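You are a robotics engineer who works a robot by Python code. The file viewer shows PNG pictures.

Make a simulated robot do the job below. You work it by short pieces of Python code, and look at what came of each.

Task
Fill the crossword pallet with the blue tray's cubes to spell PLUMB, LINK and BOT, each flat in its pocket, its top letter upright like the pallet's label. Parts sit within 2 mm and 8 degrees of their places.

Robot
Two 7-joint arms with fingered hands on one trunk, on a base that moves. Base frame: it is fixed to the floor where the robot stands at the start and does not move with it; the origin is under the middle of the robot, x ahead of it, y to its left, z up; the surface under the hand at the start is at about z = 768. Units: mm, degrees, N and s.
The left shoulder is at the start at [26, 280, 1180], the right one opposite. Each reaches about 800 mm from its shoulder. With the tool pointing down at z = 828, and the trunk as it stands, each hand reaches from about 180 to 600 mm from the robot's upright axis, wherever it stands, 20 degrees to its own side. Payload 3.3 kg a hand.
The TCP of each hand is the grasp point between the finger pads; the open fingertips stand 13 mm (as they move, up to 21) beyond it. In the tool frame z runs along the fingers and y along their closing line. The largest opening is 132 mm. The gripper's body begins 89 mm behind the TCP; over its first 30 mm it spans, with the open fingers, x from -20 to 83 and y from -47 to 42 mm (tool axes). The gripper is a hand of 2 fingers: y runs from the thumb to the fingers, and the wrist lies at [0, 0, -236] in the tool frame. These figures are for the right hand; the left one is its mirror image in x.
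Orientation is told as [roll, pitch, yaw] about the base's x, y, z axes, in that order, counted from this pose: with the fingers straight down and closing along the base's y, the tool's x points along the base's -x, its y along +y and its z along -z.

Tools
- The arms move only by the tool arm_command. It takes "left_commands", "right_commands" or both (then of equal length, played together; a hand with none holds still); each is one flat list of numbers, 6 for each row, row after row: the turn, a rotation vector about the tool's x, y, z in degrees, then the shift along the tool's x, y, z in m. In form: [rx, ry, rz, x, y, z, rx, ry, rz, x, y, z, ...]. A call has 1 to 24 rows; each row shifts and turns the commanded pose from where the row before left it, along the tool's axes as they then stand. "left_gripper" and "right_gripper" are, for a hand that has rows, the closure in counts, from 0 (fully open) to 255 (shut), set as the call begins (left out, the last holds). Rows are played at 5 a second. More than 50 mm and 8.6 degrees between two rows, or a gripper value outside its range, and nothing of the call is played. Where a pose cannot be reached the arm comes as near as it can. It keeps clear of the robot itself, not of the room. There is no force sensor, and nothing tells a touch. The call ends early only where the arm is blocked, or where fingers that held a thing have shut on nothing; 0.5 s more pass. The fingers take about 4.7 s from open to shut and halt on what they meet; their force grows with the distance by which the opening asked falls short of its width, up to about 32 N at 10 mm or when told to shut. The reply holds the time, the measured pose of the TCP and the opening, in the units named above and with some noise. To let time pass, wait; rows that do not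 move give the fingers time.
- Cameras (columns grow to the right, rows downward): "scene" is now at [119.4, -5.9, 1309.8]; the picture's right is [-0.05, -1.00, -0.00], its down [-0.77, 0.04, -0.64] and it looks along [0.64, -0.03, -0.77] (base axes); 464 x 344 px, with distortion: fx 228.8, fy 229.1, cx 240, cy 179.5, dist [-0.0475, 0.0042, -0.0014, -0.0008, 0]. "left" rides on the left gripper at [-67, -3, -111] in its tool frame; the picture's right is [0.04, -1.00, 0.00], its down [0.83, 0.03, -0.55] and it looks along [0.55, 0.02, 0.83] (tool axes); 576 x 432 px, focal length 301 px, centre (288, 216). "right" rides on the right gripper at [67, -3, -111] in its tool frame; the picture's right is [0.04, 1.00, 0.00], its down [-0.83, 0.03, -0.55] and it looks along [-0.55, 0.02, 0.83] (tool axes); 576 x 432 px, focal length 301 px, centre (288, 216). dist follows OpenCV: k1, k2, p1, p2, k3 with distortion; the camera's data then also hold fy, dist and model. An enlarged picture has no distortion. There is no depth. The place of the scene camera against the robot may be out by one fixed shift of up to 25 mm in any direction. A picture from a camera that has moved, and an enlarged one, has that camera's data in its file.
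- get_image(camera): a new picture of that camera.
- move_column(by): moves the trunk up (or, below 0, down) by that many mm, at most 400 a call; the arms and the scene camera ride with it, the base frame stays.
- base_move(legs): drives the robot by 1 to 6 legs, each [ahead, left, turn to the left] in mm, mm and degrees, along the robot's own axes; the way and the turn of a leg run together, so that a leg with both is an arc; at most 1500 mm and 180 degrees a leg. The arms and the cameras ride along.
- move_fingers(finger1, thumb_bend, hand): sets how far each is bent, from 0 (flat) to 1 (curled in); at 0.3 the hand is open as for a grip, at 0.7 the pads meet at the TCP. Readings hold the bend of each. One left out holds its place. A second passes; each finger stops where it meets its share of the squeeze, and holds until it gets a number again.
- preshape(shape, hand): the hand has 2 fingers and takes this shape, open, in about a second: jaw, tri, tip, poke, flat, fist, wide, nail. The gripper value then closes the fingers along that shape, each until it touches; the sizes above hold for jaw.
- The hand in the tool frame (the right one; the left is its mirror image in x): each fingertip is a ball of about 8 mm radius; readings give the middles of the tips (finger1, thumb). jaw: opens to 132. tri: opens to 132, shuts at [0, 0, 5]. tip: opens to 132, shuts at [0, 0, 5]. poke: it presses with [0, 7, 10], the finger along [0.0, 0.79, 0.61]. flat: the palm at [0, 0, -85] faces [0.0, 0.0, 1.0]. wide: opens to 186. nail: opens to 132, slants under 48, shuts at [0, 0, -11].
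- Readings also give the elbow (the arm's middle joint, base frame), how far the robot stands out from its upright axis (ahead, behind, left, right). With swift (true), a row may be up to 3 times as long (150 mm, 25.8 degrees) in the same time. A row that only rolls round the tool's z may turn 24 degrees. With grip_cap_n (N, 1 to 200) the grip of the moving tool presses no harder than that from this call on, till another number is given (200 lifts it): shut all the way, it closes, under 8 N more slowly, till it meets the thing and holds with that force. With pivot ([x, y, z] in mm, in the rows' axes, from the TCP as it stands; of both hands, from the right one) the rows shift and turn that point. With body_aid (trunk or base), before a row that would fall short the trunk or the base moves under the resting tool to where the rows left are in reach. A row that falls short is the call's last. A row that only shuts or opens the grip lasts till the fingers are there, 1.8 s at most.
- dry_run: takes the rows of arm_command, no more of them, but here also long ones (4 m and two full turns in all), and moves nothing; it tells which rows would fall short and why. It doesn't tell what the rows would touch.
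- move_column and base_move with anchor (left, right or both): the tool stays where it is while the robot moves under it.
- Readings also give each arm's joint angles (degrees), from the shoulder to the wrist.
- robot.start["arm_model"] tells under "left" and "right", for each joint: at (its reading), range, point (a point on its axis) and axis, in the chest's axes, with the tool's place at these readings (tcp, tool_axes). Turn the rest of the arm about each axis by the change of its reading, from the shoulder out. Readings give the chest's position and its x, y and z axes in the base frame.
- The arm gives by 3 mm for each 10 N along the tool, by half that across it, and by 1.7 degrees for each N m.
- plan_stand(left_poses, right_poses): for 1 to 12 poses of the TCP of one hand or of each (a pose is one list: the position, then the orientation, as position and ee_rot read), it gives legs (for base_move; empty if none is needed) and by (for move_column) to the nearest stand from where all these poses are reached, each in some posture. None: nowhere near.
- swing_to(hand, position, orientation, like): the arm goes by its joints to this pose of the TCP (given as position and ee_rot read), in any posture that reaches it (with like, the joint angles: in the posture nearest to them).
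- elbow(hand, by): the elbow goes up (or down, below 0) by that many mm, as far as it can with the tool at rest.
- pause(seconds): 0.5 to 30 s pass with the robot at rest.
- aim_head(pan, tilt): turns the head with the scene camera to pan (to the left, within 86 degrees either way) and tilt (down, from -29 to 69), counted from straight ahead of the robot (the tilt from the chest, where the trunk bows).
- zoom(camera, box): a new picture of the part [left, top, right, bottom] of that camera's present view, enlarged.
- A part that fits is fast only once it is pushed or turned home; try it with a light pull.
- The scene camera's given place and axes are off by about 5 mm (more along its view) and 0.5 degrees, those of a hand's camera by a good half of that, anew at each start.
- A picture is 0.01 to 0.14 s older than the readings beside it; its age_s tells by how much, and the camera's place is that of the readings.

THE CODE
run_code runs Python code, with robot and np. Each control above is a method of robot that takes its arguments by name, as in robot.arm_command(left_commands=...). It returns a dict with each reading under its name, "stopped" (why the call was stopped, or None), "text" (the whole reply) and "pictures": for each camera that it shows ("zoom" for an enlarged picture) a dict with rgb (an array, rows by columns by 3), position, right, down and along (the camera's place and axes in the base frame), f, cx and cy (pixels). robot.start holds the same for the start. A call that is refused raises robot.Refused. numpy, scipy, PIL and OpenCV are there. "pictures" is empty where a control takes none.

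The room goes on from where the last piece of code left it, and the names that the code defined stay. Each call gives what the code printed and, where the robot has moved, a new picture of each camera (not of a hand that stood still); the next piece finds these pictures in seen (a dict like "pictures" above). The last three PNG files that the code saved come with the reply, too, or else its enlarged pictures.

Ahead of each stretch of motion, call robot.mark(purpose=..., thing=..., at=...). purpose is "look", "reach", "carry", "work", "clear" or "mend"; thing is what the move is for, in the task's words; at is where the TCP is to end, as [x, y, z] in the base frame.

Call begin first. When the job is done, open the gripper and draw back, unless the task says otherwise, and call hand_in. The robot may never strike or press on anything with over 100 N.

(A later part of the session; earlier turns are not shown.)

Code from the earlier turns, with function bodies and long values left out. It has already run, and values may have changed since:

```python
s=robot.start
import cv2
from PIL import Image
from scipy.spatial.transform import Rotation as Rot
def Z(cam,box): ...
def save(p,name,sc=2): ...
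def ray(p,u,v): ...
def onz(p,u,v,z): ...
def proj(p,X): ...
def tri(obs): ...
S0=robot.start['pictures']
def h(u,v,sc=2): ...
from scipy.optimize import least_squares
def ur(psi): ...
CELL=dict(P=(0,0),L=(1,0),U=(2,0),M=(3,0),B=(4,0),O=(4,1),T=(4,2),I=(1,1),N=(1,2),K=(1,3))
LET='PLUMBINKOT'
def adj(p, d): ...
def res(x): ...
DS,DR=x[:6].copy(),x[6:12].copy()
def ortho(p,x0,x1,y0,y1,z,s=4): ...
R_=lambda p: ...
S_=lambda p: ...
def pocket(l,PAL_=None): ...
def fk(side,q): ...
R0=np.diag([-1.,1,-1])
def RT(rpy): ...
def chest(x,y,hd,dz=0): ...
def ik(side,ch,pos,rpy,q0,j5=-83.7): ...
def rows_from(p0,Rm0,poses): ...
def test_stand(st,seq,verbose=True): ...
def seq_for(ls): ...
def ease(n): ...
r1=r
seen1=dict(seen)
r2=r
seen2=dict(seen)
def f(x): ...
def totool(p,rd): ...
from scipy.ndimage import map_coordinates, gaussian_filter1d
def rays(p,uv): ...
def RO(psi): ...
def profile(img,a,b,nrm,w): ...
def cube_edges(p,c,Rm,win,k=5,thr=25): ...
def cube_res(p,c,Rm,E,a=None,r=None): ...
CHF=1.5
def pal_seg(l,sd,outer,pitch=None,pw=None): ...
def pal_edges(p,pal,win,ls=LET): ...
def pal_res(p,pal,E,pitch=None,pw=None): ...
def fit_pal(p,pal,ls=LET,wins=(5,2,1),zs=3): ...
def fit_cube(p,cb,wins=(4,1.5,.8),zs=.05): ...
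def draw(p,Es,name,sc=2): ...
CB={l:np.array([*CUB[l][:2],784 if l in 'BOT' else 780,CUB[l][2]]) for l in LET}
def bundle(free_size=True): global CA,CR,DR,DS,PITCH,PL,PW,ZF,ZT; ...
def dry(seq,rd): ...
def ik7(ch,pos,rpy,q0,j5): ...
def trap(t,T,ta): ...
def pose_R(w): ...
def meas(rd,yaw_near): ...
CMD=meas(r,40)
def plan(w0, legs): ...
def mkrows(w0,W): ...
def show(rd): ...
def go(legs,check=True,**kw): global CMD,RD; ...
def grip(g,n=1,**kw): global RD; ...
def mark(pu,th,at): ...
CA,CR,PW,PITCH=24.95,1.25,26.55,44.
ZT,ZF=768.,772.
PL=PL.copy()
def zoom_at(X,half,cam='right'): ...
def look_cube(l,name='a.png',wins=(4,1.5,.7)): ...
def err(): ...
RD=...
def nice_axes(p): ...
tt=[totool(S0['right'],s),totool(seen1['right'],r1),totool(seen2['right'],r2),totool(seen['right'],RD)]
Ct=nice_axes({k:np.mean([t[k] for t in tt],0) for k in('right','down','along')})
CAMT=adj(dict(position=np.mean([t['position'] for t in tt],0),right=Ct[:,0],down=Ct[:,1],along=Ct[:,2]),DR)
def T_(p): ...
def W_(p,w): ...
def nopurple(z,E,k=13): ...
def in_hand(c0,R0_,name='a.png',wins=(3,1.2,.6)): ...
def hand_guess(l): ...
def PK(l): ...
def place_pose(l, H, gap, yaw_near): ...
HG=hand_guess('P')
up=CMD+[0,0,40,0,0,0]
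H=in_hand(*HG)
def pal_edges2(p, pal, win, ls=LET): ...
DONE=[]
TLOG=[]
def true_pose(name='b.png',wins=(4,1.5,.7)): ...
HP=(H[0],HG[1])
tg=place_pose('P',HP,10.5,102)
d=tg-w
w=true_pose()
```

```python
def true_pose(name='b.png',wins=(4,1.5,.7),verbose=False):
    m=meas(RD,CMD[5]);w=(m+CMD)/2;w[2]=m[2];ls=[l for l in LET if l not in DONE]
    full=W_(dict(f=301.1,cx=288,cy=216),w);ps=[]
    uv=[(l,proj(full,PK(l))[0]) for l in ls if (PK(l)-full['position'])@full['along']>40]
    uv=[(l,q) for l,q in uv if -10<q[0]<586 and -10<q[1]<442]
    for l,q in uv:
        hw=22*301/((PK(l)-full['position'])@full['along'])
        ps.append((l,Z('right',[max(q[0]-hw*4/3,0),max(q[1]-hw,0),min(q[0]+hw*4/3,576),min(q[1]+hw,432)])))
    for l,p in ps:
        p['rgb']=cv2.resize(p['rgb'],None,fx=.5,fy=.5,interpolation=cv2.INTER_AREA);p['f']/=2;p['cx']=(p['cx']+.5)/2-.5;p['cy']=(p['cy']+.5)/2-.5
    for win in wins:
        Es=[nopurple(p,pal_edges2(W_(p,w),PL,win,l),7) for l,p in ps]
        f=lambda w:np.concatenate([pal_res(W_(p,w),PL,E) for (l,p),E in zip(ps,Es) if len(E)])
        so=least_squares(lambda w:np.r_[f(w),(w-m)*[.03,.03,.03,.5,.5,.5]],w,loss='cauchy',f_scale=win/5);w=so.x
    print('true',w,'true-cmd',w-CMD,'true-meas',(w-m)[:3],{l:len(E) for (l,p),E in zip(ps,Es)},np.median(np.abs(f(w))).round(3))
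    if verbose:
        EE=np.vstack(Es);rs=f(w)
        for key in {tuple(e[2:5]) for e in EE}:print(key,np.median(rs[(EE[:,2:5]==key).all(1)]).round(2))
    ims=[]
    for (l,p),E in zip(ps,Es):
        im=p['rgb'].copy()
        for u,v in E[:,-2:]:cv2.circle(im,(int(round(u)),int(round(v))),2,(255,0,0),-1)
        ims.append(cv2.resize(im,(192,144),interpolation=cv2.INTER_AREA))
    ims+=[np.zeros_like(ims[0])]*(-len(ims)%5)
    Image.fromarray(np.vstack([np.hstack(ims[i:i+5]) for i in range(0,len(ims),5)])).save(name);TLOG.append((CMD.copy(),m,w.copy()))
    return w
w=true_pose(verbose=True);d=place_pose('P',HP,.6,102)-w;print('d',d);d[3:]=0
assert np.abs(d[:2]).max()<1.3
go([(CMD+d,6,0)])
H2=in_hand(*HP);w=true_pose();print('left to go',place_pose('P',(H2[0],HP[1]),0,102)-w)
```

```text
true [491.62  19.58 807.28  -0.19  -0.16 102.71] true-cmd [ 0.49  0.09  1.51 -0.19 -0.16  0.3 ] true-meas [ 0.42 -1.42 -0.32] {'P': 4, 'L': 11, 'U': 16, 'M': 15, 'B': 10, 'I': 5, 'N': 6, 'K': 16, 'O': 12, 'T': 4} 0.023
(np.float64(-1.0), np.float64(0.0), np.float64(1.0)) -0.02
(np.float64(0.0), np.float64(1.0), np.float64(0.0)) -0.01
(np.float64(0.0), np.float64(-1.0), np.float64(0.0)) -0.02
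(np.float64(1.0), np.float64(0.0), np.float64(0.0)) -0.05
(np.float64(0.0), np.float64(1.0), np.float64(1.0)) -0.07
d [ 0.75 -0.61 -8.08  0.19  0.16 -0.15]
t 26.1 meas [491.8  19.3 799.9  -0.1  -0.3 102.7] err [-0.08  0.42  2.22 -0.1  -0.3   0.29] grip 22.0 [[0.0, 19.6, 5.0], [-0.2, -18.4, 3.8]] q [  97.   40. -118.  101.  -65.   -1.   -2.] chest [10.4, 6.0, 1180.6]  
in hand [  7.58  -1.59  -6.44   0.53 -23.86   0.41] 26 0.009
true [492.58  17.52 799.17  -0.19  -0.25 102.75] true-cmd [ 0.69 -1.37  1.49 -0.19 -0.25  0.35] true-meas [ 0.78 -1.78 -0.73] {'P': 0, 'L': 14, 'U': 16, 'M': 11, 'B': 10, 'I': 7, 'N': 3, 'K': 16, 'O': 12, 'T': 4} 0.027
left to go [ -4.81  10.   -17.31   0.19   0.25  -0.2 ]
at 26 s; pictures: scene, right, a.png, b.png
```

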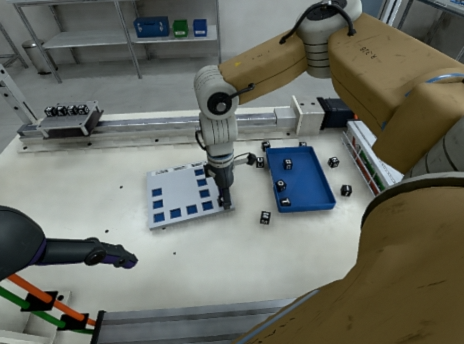

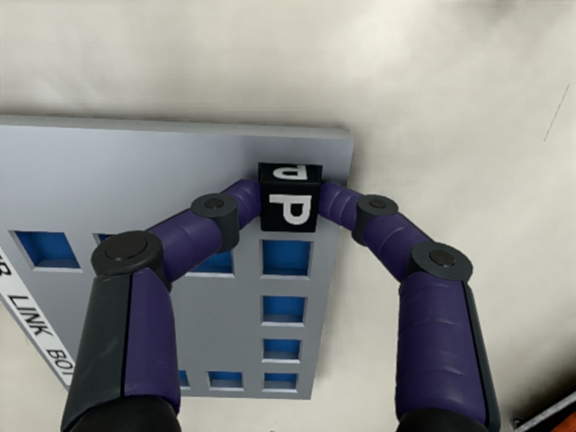

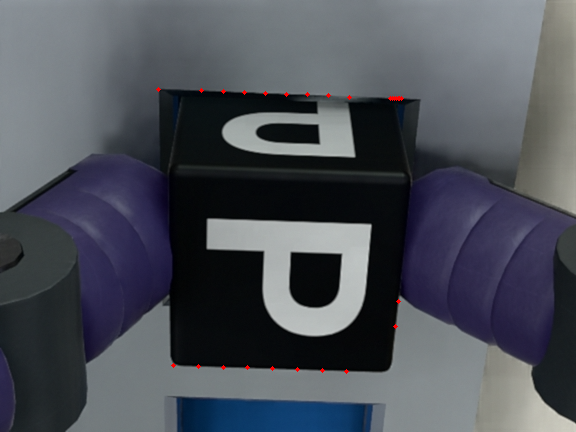

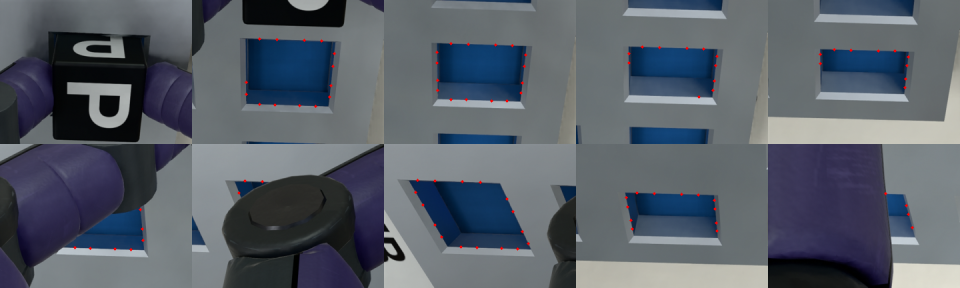

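```python
OFF=np.array([.5,-.5,1.6,0,0,0])
def grasp_pose(l,yaw_near,pitch=0,up=0):
    c=CB[l];y=c[3]+90*round((yaw_near-c[3])/90);w=np.r_[c[:3],0,pitch,y];Rm=pose_R(w)
    w[:3]+=np.array([0,0,5.8+up])-Rm@[0,1.0,4.4];return w
def can(legs,w0=None):
    W=plan(CMD if w0 is None else w0,legs);return len(W),robot.dry_run(right_commands=mkrows(CMD,W[::-1][::max(1,int(np.ceil(len(W)/24)))][::-1]))['text'].split('\n')[0][:150]
def over(w0,tg,zt,v=38):
    up=w0.copy();up[2]=zt;b=tg.copy();b[2]=zt
    return [(up,18,0),(b,v,2),(tg,14,2.2)]
for pt in(0,-6,-10,-14):
    g=grasp_pose('L',11,pt)-OFF;pl=np.r_[PK('L')[:2],797,0,pt,102.6]
    print(pt,can(over(CMD,g,835)+over(g,pl,835)))
```

```text
0 (37, 'every row is in reach')
-6 (37, 'every row is in reach')
-10 (37, 'every row is in reach')
-14 (37, 'every row is in reach')
at 26 s; pictures: scene
```

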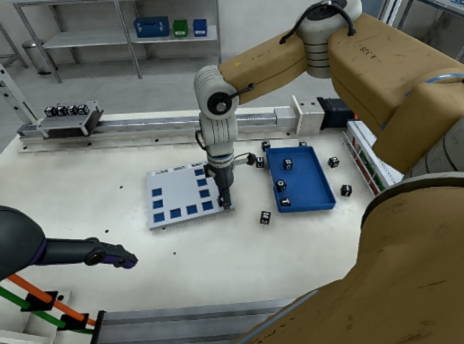

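```python
def release(l):
    mark('clear','cube '+l,CMD+[0,0,38,0,0,0]);grip(178);DONE.append(l)
release('P')
g=grasp_pose('L',11,-8);mark('reach','cube L',g)
go(over(CMD,g-OFF+[0,0,27,0,0,0],836))
def look_cube(l,name='a.png',wins=(4,1.5,.7)):
    z=zoom_at(CB[l][:3],32);p=W_(z,meas(RD,CMD[5]));x=CB[l].copy();z0=(ZF if l in 'BOT' else ZT)+12.5
    for w in wins:
        E=cube_edges(p,x[:3],RO(x[3]),w,k=6)
        if len(E)<6:print('cube not found');return False
        E=nopurple(z,E) if l not in 'BOTK' else E
        x=least_squares(lambda x:np.r_[cube_res(p,x[:3],RO(x[3]),E),(x[2]-z0)*.15],x,loss='cauchy',f_scale=w/5).x
    e=np.median(np.abs(cube_res(p,x[:3],RO(x[3]),E)));print('cube',l,x,'moved',x-CB[l],len(E),round(e,3));draw(z,[E],name,1)
    ok=len(E)>=14 and e<.15 and np.abs(x-CB[l])[:2].max()<4
    if ok:CB[l]=x
    return ok
look_cube('L')
```

```text
t 27.1 meas [492.6  19.3 799.5  -0.2  -0.2 102.6] err [ 0.72  0.42  1.82 -0.2  -0.2   0.19] grip 40.5 [[-0.5, 27.7, 5.7], [-0.5, -28.3, 4.1]] q [  97.   40. -118.  101.  -65.   -1.   -2.] chest [10.4, 6.0, 1180.6]  
t 31.5 meas [ 717.4 -130.2  818.5    0.    -8.    11.5] err [-0.05  2.31  2.44  0.    0.   -0.08] grip 40.8 [[-0.5, 27.7, 5.7], [-0.4, -29.0, 4.4]] q [  93.   52. -115.   51.  -64.   11.   32.] chest [9.0, 3.6, 1184.6]  
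cube L [ 718.59 -130.79  781.07  101.75] moved [0.24 1.12 0.57 0.17] 36 0.012
at 32 s; pictures: scene, right, a.png
```

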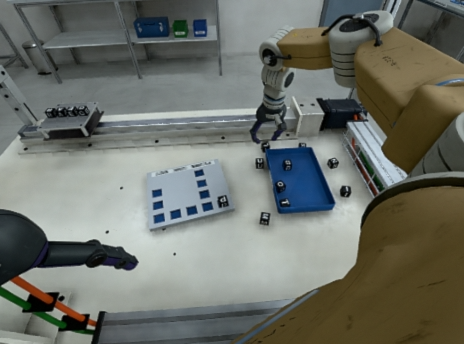

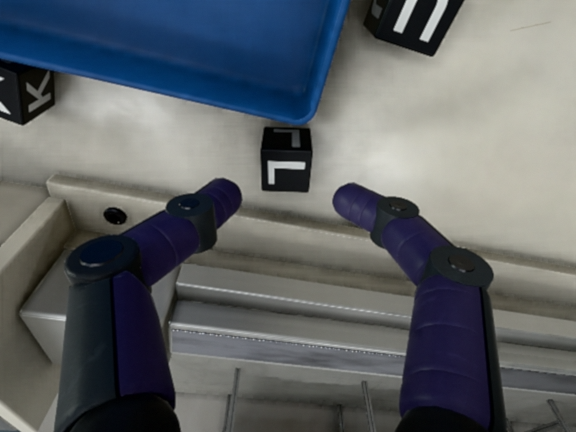

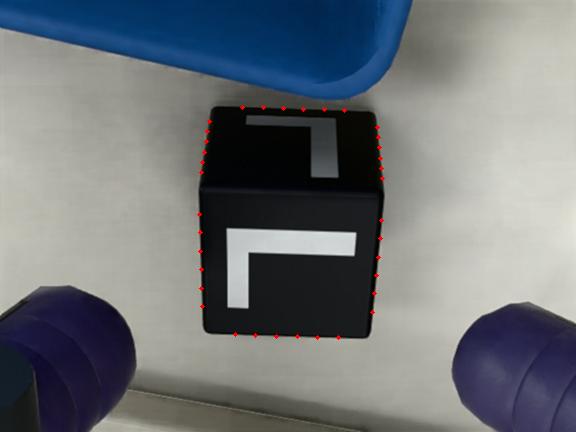

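```python
def pick(l,pitch=0,shift=(0,0,0)):
    global H,HG,HP
    g=grasp_pose(l,CMD[5],pitch);g[:3]+=shift;e0=err();e0[3:]=0;mark('reach','cube '+l,g)
    go([(g-e0,14,0)])
    assert look_cube(l,wins=(3,1.2,.6))
    print('off',(grasp_pose(l,CMD[5],pitch)-meas(RD,CMD[5])))
    close(l)
def close(l):
    global H,HG,HP
    grip(255,grip_cap_n=10);assert 19<RD['right_grip_width']<25
    HG=hand_guess(l);H=in_hand(*HG);print('guess',HG[0]);assert np.linalg.norm(H[0]-HG[0])<3
    HP=(H[0],HG[1])
def seat_model():
    # trust the fitted turn only where it clearly differs from the pose at the pick
    dv=np.degrees(Rot.from_matrix(H[1]@HG[1].T).as_rotvec());dv[np.abs(dv)<[1.5,2.5,.5]]=0
    return H[0],Rot.from_rotvec(np.radians(dv)).as_matrix()@HG[1]
def carry(l,yaw,zt=840):
    global H,HP,DD
    tg=place_pose(l,HP,12.5,yaw);assert abs(tg[5]-yaw)<10,tg
    mark('carry','cube '+l,place_pose(l,HP,0,yaw))
    go(over(CMD,tg-OFF,zt))
    hover(l)
def hover(l):
    global H,HP,DD
    H=in_hand(*HG);HP=seat_model();w=true_pose();DD=place_pose(l,HP,.6,CMD[5])-w;print('to go',DD)
def insert(l):
    d=DD.copy();d[3:5]=0;d[5]*=abs(d[5])>.7;d[:2]*=.75
    go([(CMD+d,6,0)])
    w=true_pose();print('left to go',place_pose(l,HP,0,CMD[5])-w);save(Z('right',[218,140,362,248]),'c.png',1)
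pick('L',-8);carry('L',102.6)
```

```text
t 32.7 meas [ 718.3 -133.1  790.     0.    -8.    11.6] err [ 0.05  1.1   1.21  0.    0.   -0.15] grip 40.8 [[-0.5, 27.7, 5.7], [-0.4, -29.0, 4.4]] q [  88.   50. -115.   47.  -60.   12.   32.] chest [9.0, 3.6, 1184.6]  
cube L [ 719.05 -130.61  779.79  101.8 ] moved [ 0.46  0.18 -1.28  0.05] 32 0.008
off [ 0.36  1.39 -0.05  0.    0.    0.2 ]
t 34.2 meas [ 718.2 -133.1  790.1    0.    -8.    11.6] err [-0.05  1.1   1.31  0.    0.   -0.15] grip 23.1 [[-0.4, 17.5, 4.4], [-0.1, -19.3, 4.3]] q [  88.   50. -115.   47.  -60.   12.   32.] chest [9.0, 3.6, 1184.6]  
in hand [ 0.11 -0.32  9.8   0.08 -0.3   0.17] 33 0.021
guess [ 0.11  0.   10.39]
t 38.9 meas [480.   62.4 810.7   0.   -8.  102.6] err [-0.78 -0.21  1.78  0.   -0.   -0.02] grip 22.3 [[-0.4, 17.5, 4.4], [-0.1, -19.3, 4.3]] q [  95.   40. -114.  101.  -61.   -1.   -2.] chest [9.2, 5.2, 1183.1]  
in hand [ 0.23 -0.19  9.82 -0.65  0.72  0.05] 36 0.007
true [480.7   61.59 808.97  -0.06  -7.97 102.67] true-cmd [-0.08 -1.02  0.05 -0.06  0.03  0.05] true-meas [ 0.7  -0.81 -1.73] {'L': 6, 'U': 10, 'M': 16, 'B': 11, 'I': 16, 'N': 16, 'K': 10, 'O': 13, 'T': 7} 0.03
to go [  0.68   0.65 -10.31   0.06  -0.03  -0.05]
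at 39 s; pictures: scene, right, a.png, b.png
```

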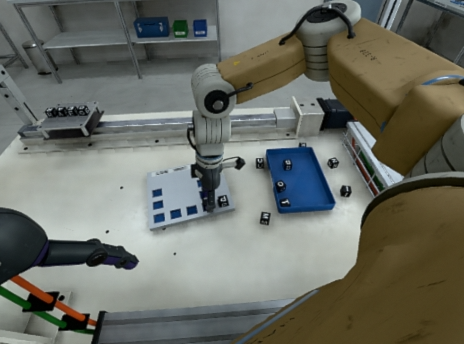

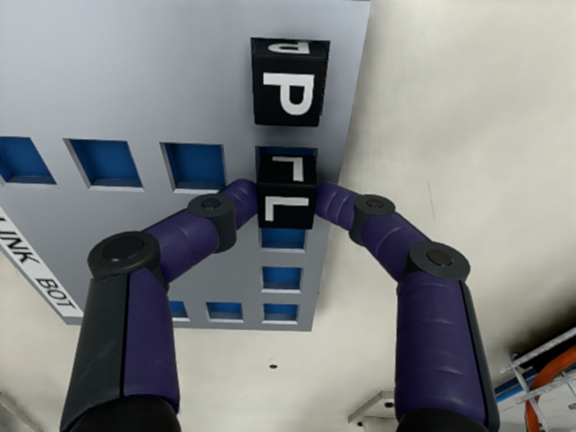

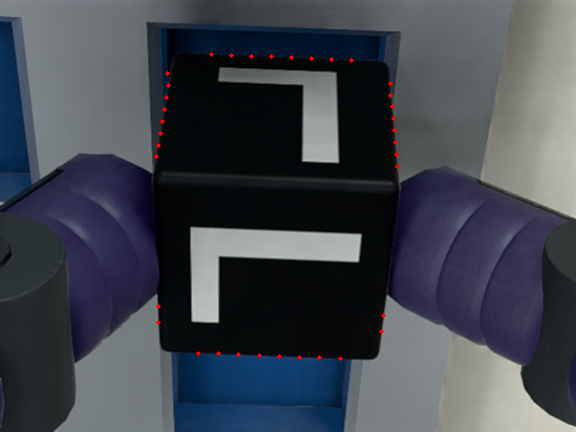

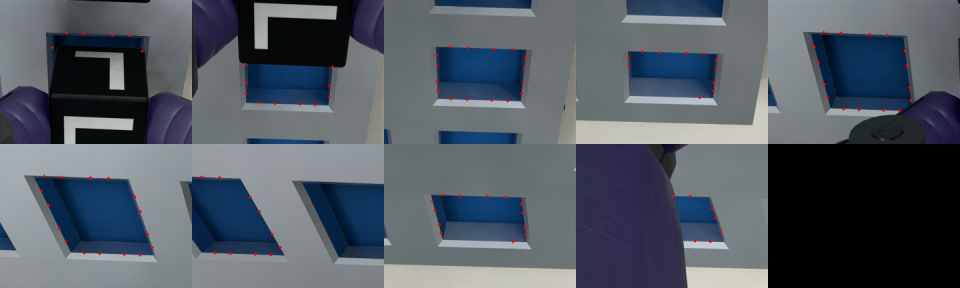

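```python
insert('L')
for yw,py in((-91,102.6),(88,-77.4),(268,102.6),(88,282.6)):
    g=grasp_pose('U',yw)-OFF;pl=np.r_[PK('U')[:2],797,0,0,py]
    print(yw,can(over(CMD,g,836)),can(over(CMD,g,836)+over(g,pl,836)))
```

```text
t 40.1 meas [480.   64.  800.5  -0.1  -8.  102.6] err [-1.29  0.9   1.89 -0.1  -0.   -0.02] grip 22.4 [[-0.4, 17.5, 4.4], [-0.1, -19.3, 4.3]] q [  94.   40. -114.  100.  -60.   -2.   -3.] chest [9.2, 5.2, 1183.1]  
true [480.75  62.43 799.33  -0.06  -7.92 102.65] true-cmd [-0.54 -0.67  0.72 -0.06  0.08  0.03] true-meas [ 0.75 -1.57 -1.17] {'L': 0, 'U': 12, 'M': 14, 'B': 10, 'I': 10, 'N': 16, 'K': 7, 'O': 8, 'T': 4} 0.032
left to go [ 0.63 -0.18 -1.27  0.06 -0.08 -0.03]
-91 (31, 'every row is in reach') (62, 'every row is in reach')
88 (14, 'every row is in reach') (41, 'every row is in reach')
268 (28, 'right hand would fall short: row 11, 12, 13, 14 (row 11: joint 3, 7 at its end (1 is at the shoulder); short by 9.0 mm and 6.0 degrees; another postur') (55, 'right hand would fall short: row 8, 9, 10, 11, 12 (row 8: joint 3, 7 at its end (1 is at the shoulder); short by 14.0 mm and 9.0 degrees; another post')
88 (14, 'every row is in reach') (44, 'every row is in reach')
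at 40 s; pictures: scene, right, b.png, c.png
```

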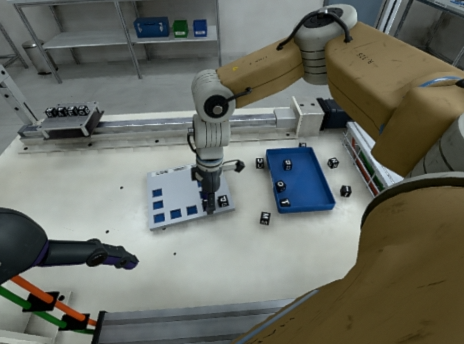

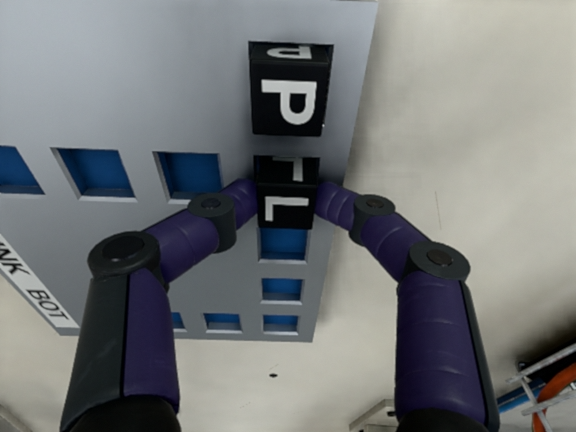

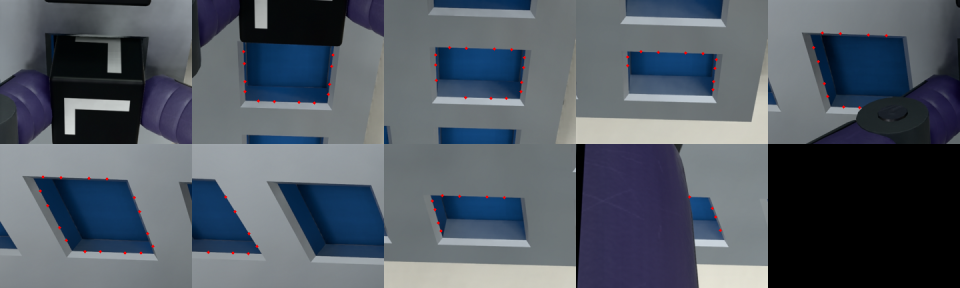

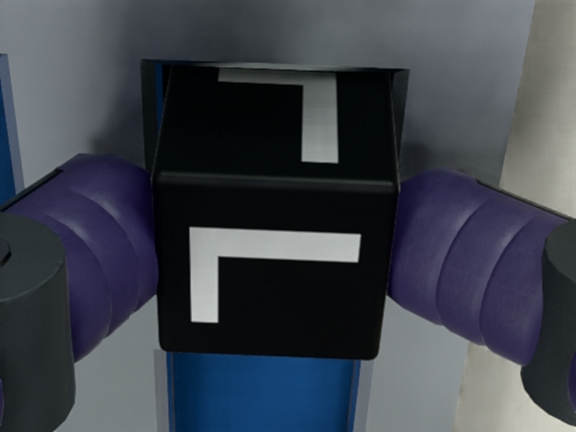

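```python
ch=(np.array(RD['chest position']),np.array(RD['chest axes']).T);q0=RD['right_joint angles']
for l in 'UMB':
  for yw in(-77.4,282.6):
    for pt in(-15,0,15):
        o=[]
        for j5 in(-80,-60,-45):
            qq=np.array(q0,float);qq[6]=100-yw;q,e,el=ik('right',ch,[*PK(l)[:2],803],[0,pt,yw],qq,j5);o.append((j5,int(q[2]),int(q[6]),round(float(e))))
        print(l,yw,pt,o)
for l,yw in(('M',-16.8),('B',-86.3)):
    qq=np.array(q0,float);qq[6]=100-yw;print(l,ik('right',ch,[*CB[l][:2],803],[0,0,yw],qq,-70))
```

```text
U -77.4 -15 [(-80, -118, 174, 0), (-60, -140, 187, 0), (-45, -152, 197, 0)]
U -77.4 0 [(-80, -96, 173, 0), (-60, -123, 183, 0), (-45, -139, 191, 0)]
U -77.4 15 [(-80, -68, 163, 0), (-60, -101, 172, 0), (-45, -123, 179, 0)]
U 282.6 -15 [(-80, -118, -185, 0), (-60, -140, -172, 0), (-45, -152, -162, 0)]
U 282.6 0 [(-80, -96, -186, 0), (-60, -123, -176, 0), (-45, -139, -168, 0)]
U 282.6 15 [(-80, -68, -196, 0), (-60, -101, -187, 0), (-45, -123, -180, 0)]
M -77.4 -15 [(-80, -126, 166, 0), (-60, -145, 185, 0), (-45, -156, 196, 0)]
M -77.4 0 [(-80, -96, 171, 0), (-60, -123, 183, 0), (-45, -138, 193, 0)]
M -77.4 15 [(-80, -69, 163, 0), (-60, -102, 174, 0), (-45, -122, 182, 0)]
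M 282.6 -15 [(-80, -126, -193, 0), (-60, -145, -174, 0), (-45, -156, -163, 0)]
M 282.6 0 [(-80, -96, -188, 0), (-60, -123, -176, 0), (-45, -138, -166, 0)]
M 282.6 15 [(-80, -69, -196, 0), (-60, -102, -185, 0), (-45, -122, -177, 0)]
B -77.4 -15 [(-80, -149, 158, 15), (-60, -164, 180, 0), (-45, -164, 195, 0)]
B -77.4 0 [(-80, -96, 165, 0), (-60, -125, 182, 0), (-45, -139, 193, 0)]
B -77.4 15 [(-80, -69, 161, 0), (-60, -102, 174, 0), (-45, -122, 184, 0)]
B 282.6 -15 [(-80, -149, -201, 15), (-60, -164, -179, 0), (-45, -164, -164, 0)]
B 282.6 0 [(-80, -96, -194, 0), (-60, -125, -177, 0), (-45, -139, -166, 0)]
B 282.6 15 [(-80, -69, -198, 0), (-60, -102, -185, 0), (-45, -122, -175, 0)]
M (array([  95.11,   60.15, -116.49,  127.58,  -70.  ,  -12.66,  122.37]), np.float64(0.004324269491687083), array([ 486.93, -267.99, 1180.64]))
B (array([  92.54,   68.25, -111.35,   76.92,  -70.  ,    4.84,  136.56]), np.float64(0.23961347600262312), array([ 474.11, -306.44, 1174.89]))
at 40 s; pictures: none, as the robot has not moved
```

```python
RATE=8.3
def plan(w0,legs):
    segs=[];t=0;w=np.array(w0,float)
    for tg,v,ov in legs:
        d=np.array(tg,float)-w;n=max(np.linalg.norm(d[:3])/v,np.linalg.norm(d[3:])/RATE);ta=min(2,max(n,1));T=max(n,1)+ta
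        st=max(t-ov,0);segs.append((st,T,ta,d));t=max(t,st+T);w=w+d
    N=int(np.ceil(t-1e-6));ts=np.arange(1,N+1)*t/N
    return np.array(w0)+sum(np.outer(trap(ts-st,T,ta),d) for st,T,ta,d in segs)
OFF=np.array([.1,-.6,1.,0,0,0])
release('L')
RATE=13.
g=grasp_pose('U',-91);mark('reach','cube U',g)
go(over(CMD,g-OFF+[0,0,27,0,0,0],838),swift=True)
look_cube('U')
```

```text
t 41.1 meas [480.   64.1 800.4  -0.1  -8.  102.6] err [-1.29  1.    1.79 -0.1  -0.   -0.02] grip 39.8 [[0.1, 28.3, 5.8], [-0.6, -29.2, 4.0]] q [  94.   40. -114.  100.  -60.   -2.   -3.] chest [9.1, 5.2, 1183.1]  
t 45.5 meas [641.3 -98.9 819.2  -0.1   0.  -91.6] err [ 0.09  2.32  2.5  -0.1   0.    0.07] grip 40.7 [[0.1, 28.3, 5.8], [-0.6, -29.2, 4.0]] q [  94.   53. -111.   67.  -73.    8.  148.] chest [9.5, 4.0, 1185.7]  
cube U [ 642.08 -102.41  780.36   -1.54] moved [-0.23 -0.57 -0.14  0.13] 31 0.026
at 46 s; pictures: scene, right, a.png
```

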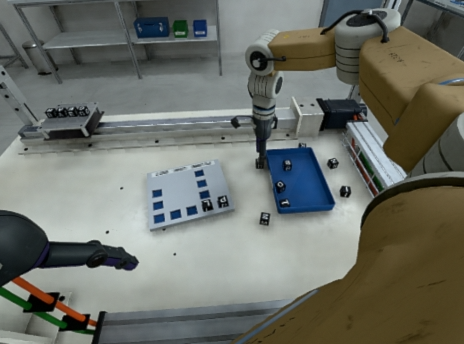

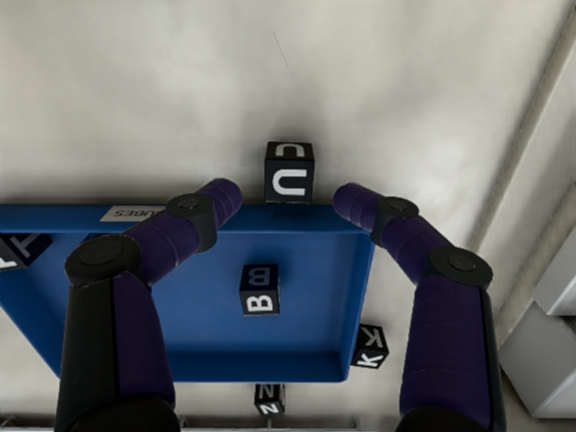

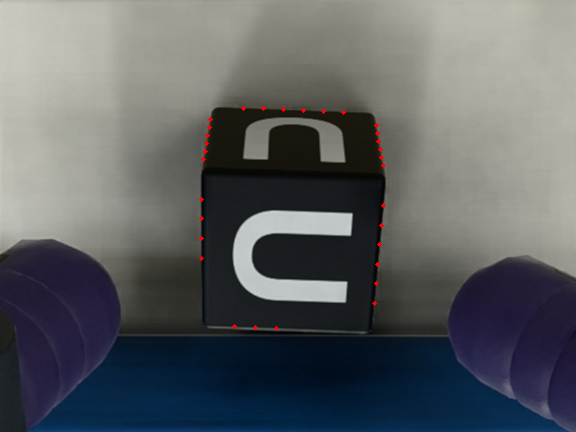

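```python
def carry(l,yaw,zt=840,**kw):
    tg=place_pose(l,HP,12.5,yaw);assert abs(tg[5]-yaw)<10,tg
    mark('carry','cube '+l,place_pose(l,HP,0,yaw))
    go(over(CMD,tg-OFF,zt),**kw)
    hover(l)
pick('U',0,shift=(0,.7,0));carry('U',102.6,swift=True);RATE=8.3
```

```text
t 46.7 meas [ 642.  -104.1  790.5   -0.1   -0.2  -91.5] err [ 1.01 -0.1   2.44 -0.1  -0.2   0.04] grip 40.7 [[0.1, 28.3, 5.8], [-0.6, -29.2, 4.0]] q [  89.   52. -111.   65.  -68.    8.  147.] chest [9.5, 3.9, 1185.6]  
cube U [ 642.78 -103.08  780.97   -1.66] moved [ 0.7  -0.66  0.61 -0.12] 27 0.028
off [-0.21  1.05  0.67  0.1   0.2  -0.16]
t 48.1 meas [ 642.9 -103.6  790.    -0.1   -0.2  -91.5] err [ 1.91  0.4   1.94 -0.1  -0.2   0.04] grip 22.9 [[0.1, 17.2, 4.5], [0.2, -19.2, 3.8]] q [  89.   52. -111.   64.  -68.    8.  146.] chest [9.5, 3.9, 1185.6]  
in hand [ 1.13 -0.51  8.83 -0.62 -0.    0.07] 26 0.008
guess [0.52 0.   9.03]
t 52.9 meas [470.5 107.9 807.9   0.   -0.1 102.7] err [-0.32 -0.01 -0.73  0.   -0.1  -0.09] grip 22.5 [[0.1, 17.2, 4.5], [0.2, -19.2, 3.8]] q [ 101.   20. -125.   88.  -58.   10.    6.] chest [7.9, 5.1, 1185.4]  
in hand [ 1.33 -0.18  8.3  -0.28 -0.12  0.11] 32 0.008
true [470.79 106.17 809.1   -0.01   0.01 102.86] true-cmd [-0.03 -1.74  0.47 -0.01  0.01  0.07] true-meas [ 0.29 -1.73  1.2 ] {'U': 5, 'M': 11, 'B': 16, 'I': 16, 'N': 16, 'O': 16, 'T': 2} 0.022
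to go [  0.41   1.41 -11.9    0.01  -0.01  -0.07]
at 53 s; pictures: scene, right, a.png, b.png
```

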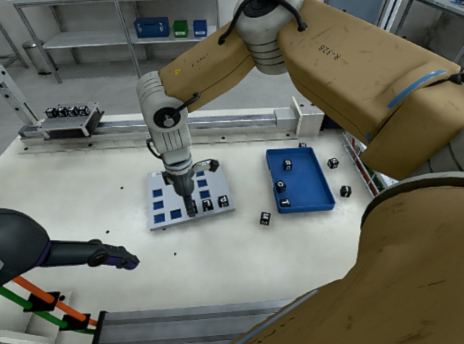

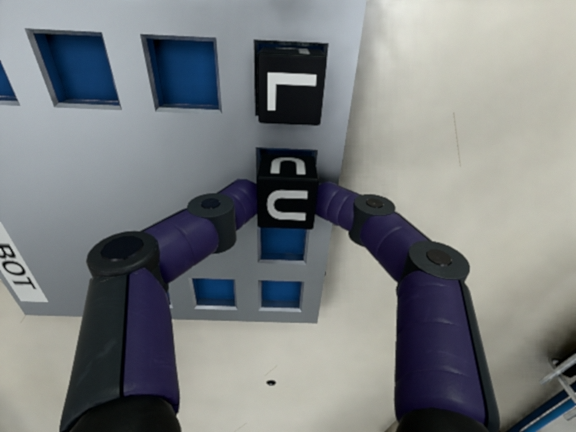

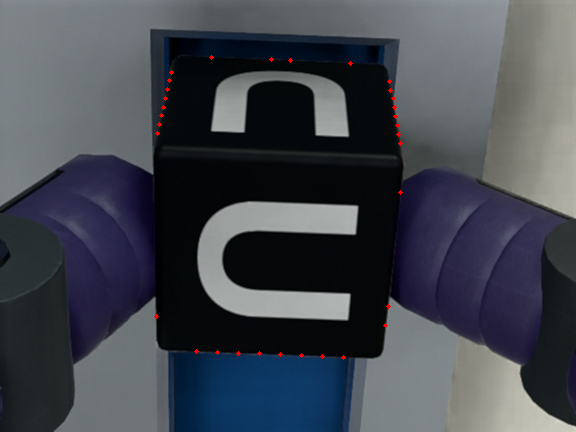

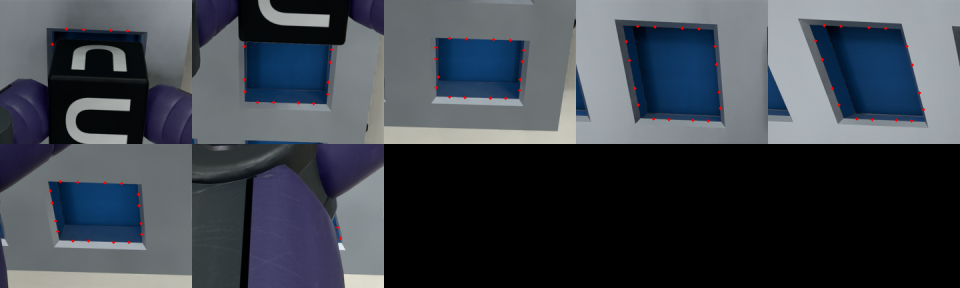

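```python
def insert(l):
    d=DD.copy();d[3:5]=0;d[5]*=abs(d[5])>.7;d[:2]*=.85;d[2]=max(d[2],798.2-TLOG[-1][2][2])
    a=CMD+d;a[2]=CMD[2]
    go([(a,6,0),(CMD+d,6,1.4)])
    w=true_pose();lf=place_pose(l,HP,0,CMD[5])-w;print('left to go',lf);save(Z('right',[218,140,362,248]),'c.png',1);return lf
insert('U')
g=grasp_pose('M',163)-OFF;pl=np.r_[PK('M')[:2],797,0,0,102.6];print(can(over(CMD,g,836)+over(g,pl,838)))
```

```text
t 54.4 meas [470.8 109.4 798.5  -0.1  -0.1 102.7] err [-0.36  0.29  0.77 -0.1  -0.1  -0.09] grip 22.5 [[0.1, 17.2, 4.5], [0.2, -19.2, 3.8]] q [ 100.   20. -126.   87.  -57.    9.    6.] chest [7.9, 5.1, 1185.4]  
true [470.99 107.49 798.26  -0.01  -0.04 102.84] true-cmd [-0.17 -1.63  0.53 -0.01 -0.04  0.05] true-meas [ 0.19 -1.91 -0.24] {'U': 0, 'M': 15, 'B': 16, 'I': 15, 'N': 16, 'O': 16, 'T': 0} 0.025
left to go [ 0.21  0.1  -1.66  0.01  0.04 -0.05]
(30, 'every row is in reach')
at 54 s; pictures: scene, right, b.png, c.png
```

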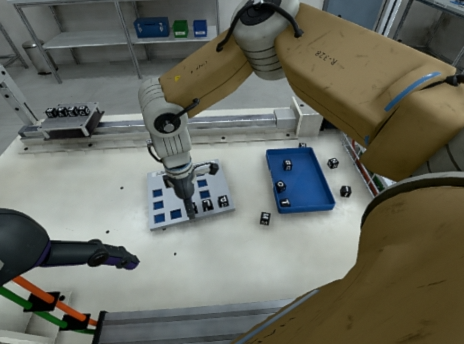

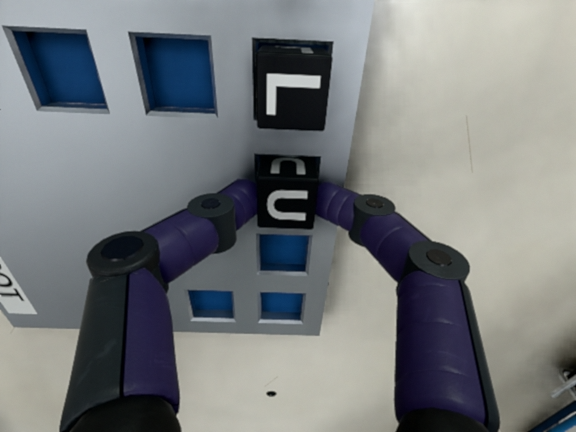

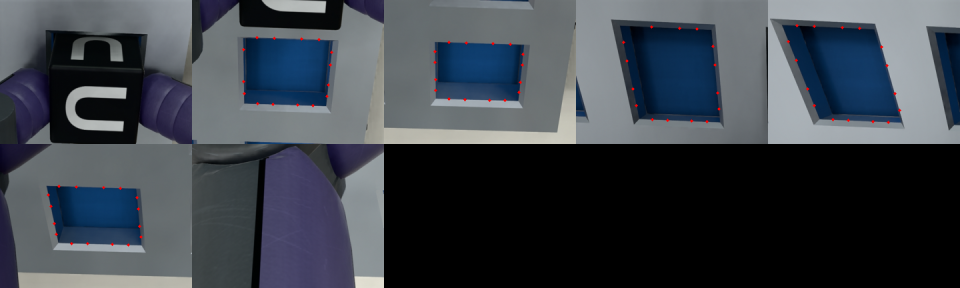

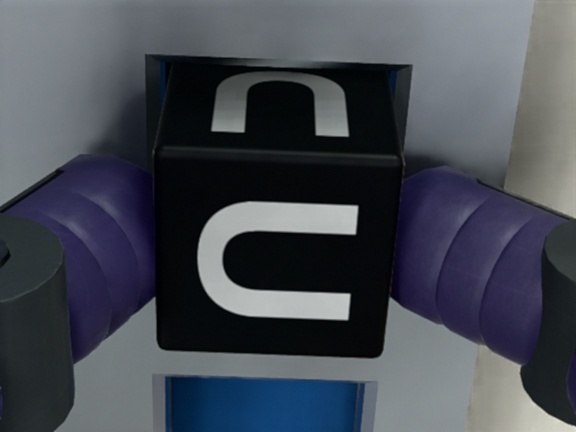

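```python
OFF=np.array([0,-1.2,.6,0,0,0])
def approach(l,yaw,pitch=0,**kw):
    g=grasp_pose(l,yaw,pitch);mark('reach','cube '+l,g)
    go(over(CMD,g-OFF+[0,0,27,0,0,0],838),**kw)
    assert look_cube(l)
release('U');approach('M',163);pick('M',0,shift=(0,0,.5));carry('M',102.6)
```

```text
t 55.4 meas [470.6 109.4 798.6   0.   -0.1 102.7] err [-0.56  0.29  0.87  0.   -0.1  -0.09] grip 40.4 [[0.0, 27.1, 5.5], [0.2, -27.4, 4.4]] q [ 100.   20. -126.   87.  -57.    9.    6.] chest [7.8, 5.0, 1185.4]  
t 58.2 meas [434.4 -86.5 818.1   0.1   0.  163.2] err [-0.2   0.85  1.    0.1   0.    0.03] grip 41.0 [[-0.2, 27.9, 4.9], [0.2, -27.4, 4.4]] q [ 105.   58. -126.  130.  -66.  -10.  -54.] chest [8.4, 5.2, 1184.1]  
cube M [ 432.86  -88.9   780.9  -106.71] moved [-1.45  0.61  0.4   0.12] 36 0.021
t 59.3 meas [435.  -86.6 791.8   0.1   0.  163.1] err [ 1.65  2.2   1.2   0.1   0.   -0.19] grip 41.0 [[-0.2, 27.9, 4.9], [0.2, -27.4, 4.4]] q [  98.   58. -124.  127.  -65.  -14.  -57.] chest [8.4, 5.2, 1183.6]  
cube M [ 433.85  -88.16  780.33 -106.7 ] moved [ 0.99  0.74 -0.57  0.02] 36 0.016
off [-0.86 -0.6  -1.27 -0.1   0.    0.2 ]
t 60.9 meas [435.1 -86.5 792.    0.    0.1 163.1] err [ 1.75  2.3   1.4   0.    0.1  -0.19] grip 22.8 [[0.3, 16.7, 6.1], [-0.4, -19.8, 3.7]] q [  98.   58. -124.  127.  -65.  -14.  -57.] chest [8.4, 5.2, 1183.6]  
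in hand [-0.85 -0.64 11.27  0.21  0.67 -0.13] 36 0.011
guess [-0.72  0.   11.67]
t 64.1 meas [462.5 151.6 811.5   0.    0.1 102.7] err [0.92 2.12 0.03 0.   0.1  0.05] grip 22.1 [[0.3, 16.7, 6.1], [-0.2, -19.2, 4.5]] q [  94.   14. -112.   75.  -70.    8.   -1.] chest [9.5, 5.7, 1184.5]  
in hand [-0.75 -0.63 11.41 -0.01  0.34 -0.26] 35 0.011
true [461.85 149.96 812.44   0.01   0.08 102.88] true-cmd [0.27 0.48 0.98 0.01 0.08 0.23] true-meas [-0.65 -1.64  0.94] {'M': 6, 'B': 10, 'O': 3, 'T': 7} 0.008
to go [ -0.28  -1.57 -12.14  -0.01  -0.08  -0.23]
at 64 s; pictures: scene, right, a.png, b.png
```

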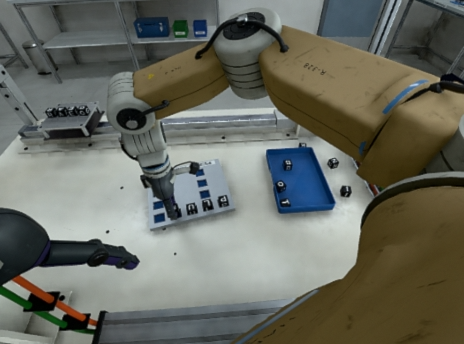

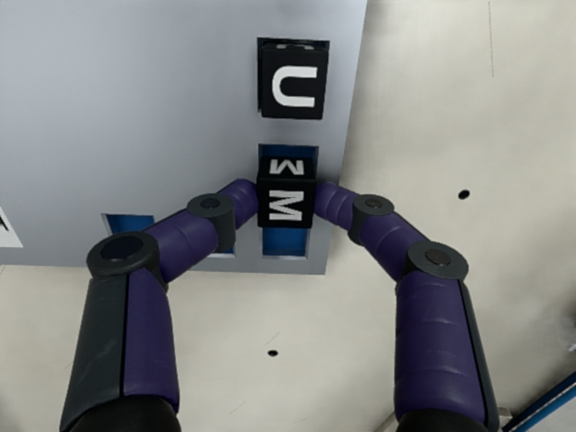

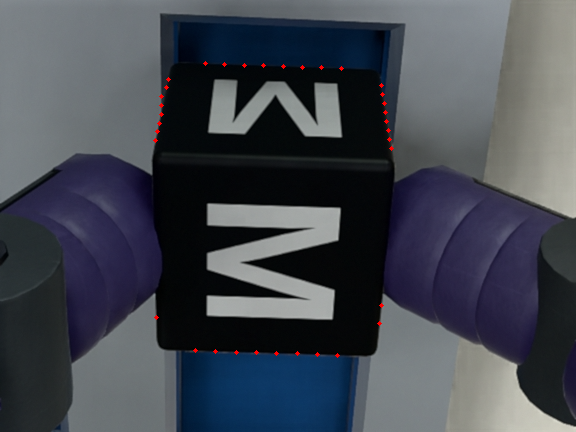

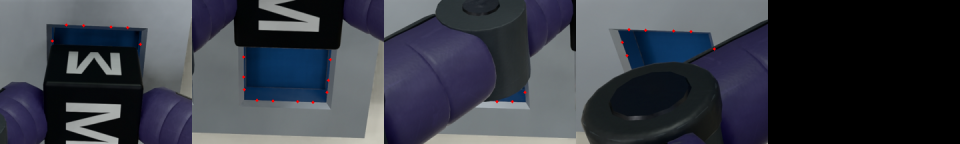

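```python
insert('M')
g=grasp_pose('B',93)-OFF;pl=np.r_[PK('B')[:2],797,0,0,102.6];print(can(over(CMD,g,838)+over(g,pl,842)))
```

```text
t 65.5 meas [461.4 149.8 801.4   0.    0.1 102.7] err [0.06 1.65 2.07 0.   0.1  0.05] grip 22.1 [[0.3, 16.7, 6.1], [-0.2, -19.2, 4.5]] q [  93.   14. -113.   74.  -69.    7.   -1.] chest [9.5, 5.7, 1184.5]  
true [461.32 148.55 800.59  -0.01  -0.   102.91] true-cmd [-0.02  0.41  1.26 -0.01 -0.    0.26] true-meas [-0.08 -1.25 -0.81] {'M': 0, 'B': 16, 'O': 5, 'T': 6} 0.013
left to go [ 0.25 -0.17 -0.88  0.01  0.   -0.26]
(36, 'every row is in reach')
at 66 s; pictures: scene, right, b.png, c.png
```

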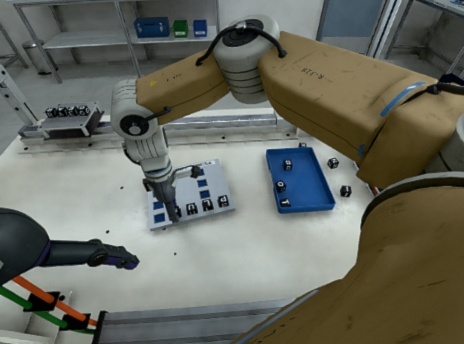

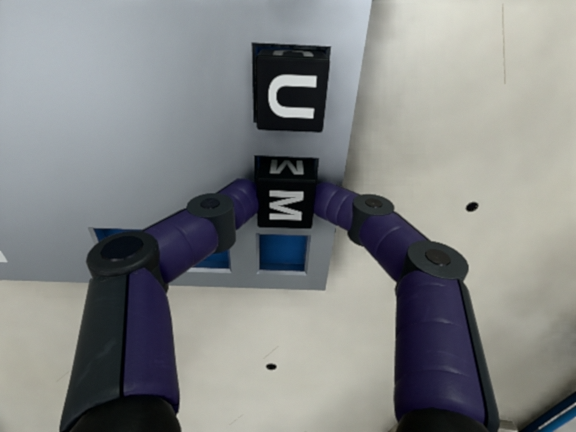

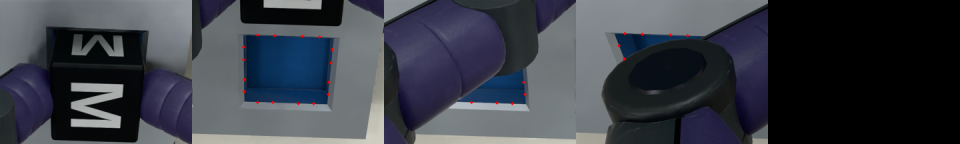

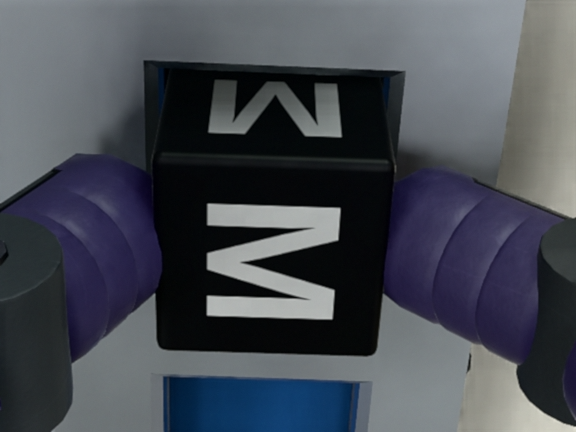

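```python
wM=TLOG[-1][2];pM=W_(seen['right'],wM)
print([RO(PL[3]).T@(onz(pM,u,v,PL[2])-PL[:3]) for u,v in [(325.5,290),(371.5,2),(5,280)]])
OFF=np.array([0,-.5,.9,0,0,0])
release('M');approach('B',93)
```

```text
[array([202.58,  27.12,   0.  ]), array([59.28, 27.03,  0.  ]), array([ 202.89, -164.89,    0.  ])]
t 66.5 meas [461.3 149.8 801.6  -0.2   0.1 102.9] err [-0.04  1.65  2.27 -0.2   0.1   0.25] grip 40.2 [[0.3, 27.0, 5.1], [-0.1, -28.2, 3.5]] q [  93.   14. -113.   74.  -69.    7.   -1.] chest [9.5, 5.7, 1184.5]  
t 69.9 meas [ 625.1 -188.6  822.6    0.    -0.1   93.8] err [ 0.07 -0.53  1.8   0.   -0.1   0.12] grip 40.3 [[0.3, 27.0, 5.1], [-0.1, -28.2, 3.5]] q [ 103.   68. -122.   80.  -69.    8.  -41.] chest [9.5, 4.4, 1186.1]  
cube B [ 622.12 -187.87  784.84 -176.43] moved [-1.91  0.76  0.34 -0.11] 36 0.026
at 70 s; pictures: scene, right, a.png
```

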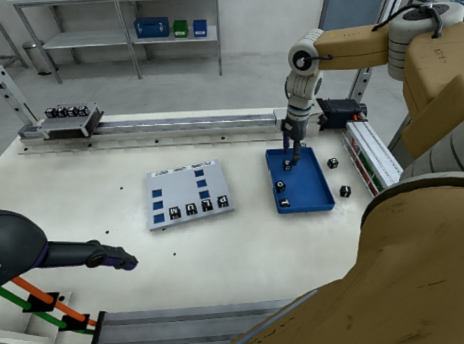

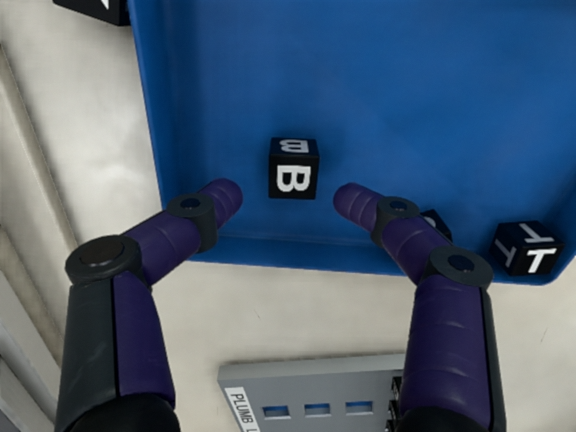

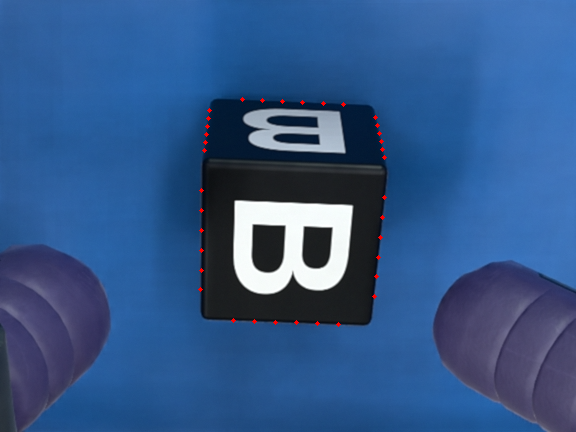

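```python
def outline_edges(p,win):
    Rm=RO(PL[3]);out=[];hw=PW/2+CHF
    for n,dist,ts in[((1,0),203.,np.arange(-160,25,12)),((0,1),27.,np.arange(-20,200,12)),((-1,0),27.,np.arange(-160,25,12))]:
        n=np.array([*n,0.]);t=np.abs(n[[1,0,2]])
        for s_ in ts:
            m=n*dist+t*s_;M=PL[:3]+Rm@m
            if (M-p['position'])@p['along']<40 or (Rm.T@(p['position']-M))@n>-3:continue
            A,B,C=proj(p,[M-Rm@t*4,M+Rm@t*4,M-Rm@t*4+Rm@n]);tt=(B-A)/np.linalg.norm(B-A);nn=np.array([tt[1],-tt[0]]);sc=nn@(C-A)
            if sc<0:nn=-nn;sc=-sc
            ss,pr=profile(p['rgb'],A,B,nn,win*sc+4)
            if ss is None or pr.min()<60:continue
            L=pr[:,0];g=gaussian_filter1d(L,2.5,order=1);q=12+int(np.argmax(g[12:-12]))
            if L[q+8]-L[q-8]<12 or not(g[q]>=g[q-1] and g[q]>g[q+1]):continue
            d=.5*(g[q-1]-g[q+1])/(g[q-1]-2*g[q]+g[q+1]);c=(m-n*hw)/PITCH
            out.append([c[0],-c[1],*n[:2],1,*((A+B)/2+nn*(ss[q]+.25*d))])
    return np.array(out).reshape(-1,7)
def true_pose(name='b.png',wins=(4,1.5,.7)):
    m=meas(RD,CMD[5]);w=(m+CMD)/2;w[2]=m[2];ls=[l for l in LET if l not in DONE]
    F=robot.get_image(camera='right')['pictures']['right'];full=W_(F,w);ps=[]
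    uv=[(l,proj(full,PK(l))[0]) for l in ls if (PK(l)-full['position'])@full['along']>40]
    for l,q in [(l,q) for l,q in uv if -10<q[0]<586 and -10<q[1]<442]:
        hw=22*301/((PK(l)-full['position'])@full['along'])
        p=Z('right',[max(q[0]-hw*4/3,0),max(q[1]-hw,0),min(q[0]+hw*4/3,576),min(q[1]+hw,432)]);ps.append((l,p))
        p['rgb']=cv2.resize(p['rgb'],None,fx=.5,fy=.5,interpolation=cv2.INTER_AREA);p['f']/=2;p['cx']=(p['cx']+.5)/2-.5;p['cy']=(p['cy']+.5)/2-.5
    ps.append(('edge',F))
    for win in wins:
        Es=[outline_edges(W_(p,w),max(win,1.2)) if l=='edge' else nopurple(p,pal_edges2(W_(p,w),PL,win,l),7) for l,p in ps]
        f=lambda w:np.concatenate([pal_res(W_(p,w),PL,E)*(.5 if l=='edge' else 1) for (l,p),E in zip(ps,Es) if len(E)])
        w=least_squares(lambda w:np.r_[f(w),(w-m)*[.03,.03,.03,.5,.5,.5]],w,loss='cauchy',f_scale=win/5).x
    print('true',w,'true-cmd',w-CMD,'true-meas',(w-m)[:3],{l:len(E) for (l,p),E in zip(ps,Es)},np.median(np.abs(f(w))).round(3))
    ims=[]
    for (l,p),E in zip(ps,Es):
        im=p['rgb'].copy()
        for u,v in E[:,-2:]:cv2.circle(im,(int(round(u)),int(round(v))),3 if l=='edge' else 2,(255,0,0),-1)
        ims.append(cv2.resize(im,(192,144),interpolation=cv2.INTER_AREA))
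    ims+=[np.zeros_like(ims[0])]*(-len(ims)%5)
    Image.fromarray(np.vstack([np.hstack(ims[i:i+5]) for i in range(0,len(ims),5)])).save(name);TLOG.append((CMD.copy(),m,w.copy()))
    return w
pick('B',0,shift=(.5,0,.3));carry('B',102.6,zt=843)
```

```text
t 71.1 meas [ 624.  -185.4  794.8   -0.1    0.    93.8] err [ 0.45  1.87  1.26 -0.1   0.    0.23] grip 40.3 [[0.3, 27.0, 5.1], [-0.1, -28.2, 3.5]] q [  98.   67. -122.   79.  -64.    7.  -40.] chest [9.5, 4.5, 1186.1]  
cube B [ 623.75 -187.12  783.54 -176.5 ] moved [ 1.63  0.74 -1.3  -0.07] 36 0.031
off [ 0.75 -1.66 -1.06  0.1   0.   -0.3 ]
t 72.6 meas [ 624.  -185.3  794.9   -0.1    0.    93.8] err [ 0.45  1.97  1.36 -0.1   0.    0.23] grip 22.8 [[-0.1, 16.8, 5.0], [0.0, -19.0, 3.7]] q [  98.   67. -122.   79.  -64.    7.  -40.] chest [9.5, 4.5, 1186.1]  
in hand [ 1.57 -0.46 11.04 -0.12  0.45  0.25] 39 0.011
guess [ 1.8   0.   11.36]
t 76.7 meas [448.9 196.6 813.5  -0.2  -0.1 103. ] err [-2.67  2.49  2.56 -0.2  -0.1   0.26] grip 22.4 [[-0.1, 16.8, 5.0], [0.0, -19.0, 3.7]] q [  94.    4. -117.   62.  -67.   14.   -1.] chest [8.1, 5.9, 1184.9]  
in hand [ 1.82 -0.39 10.58  0.28 -0.05  0.25] 31 0.002
true [449.48 194.37 811.91  -0.13  -0.16 102.94] true-cmd [-2.09  0.26  0.97 -0.13 -0.16  0.2 ] true-meas [ 0.58 -2.23 -1.59] {'B': 7, 'O': 15, 'T': 16, 'edge': 1} 0.016
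to go [  2.11  -0.5  -12.42   0.13   0.16  -0.2 ]
at 77 s; pictures: scene, right, a.png, b.png
```

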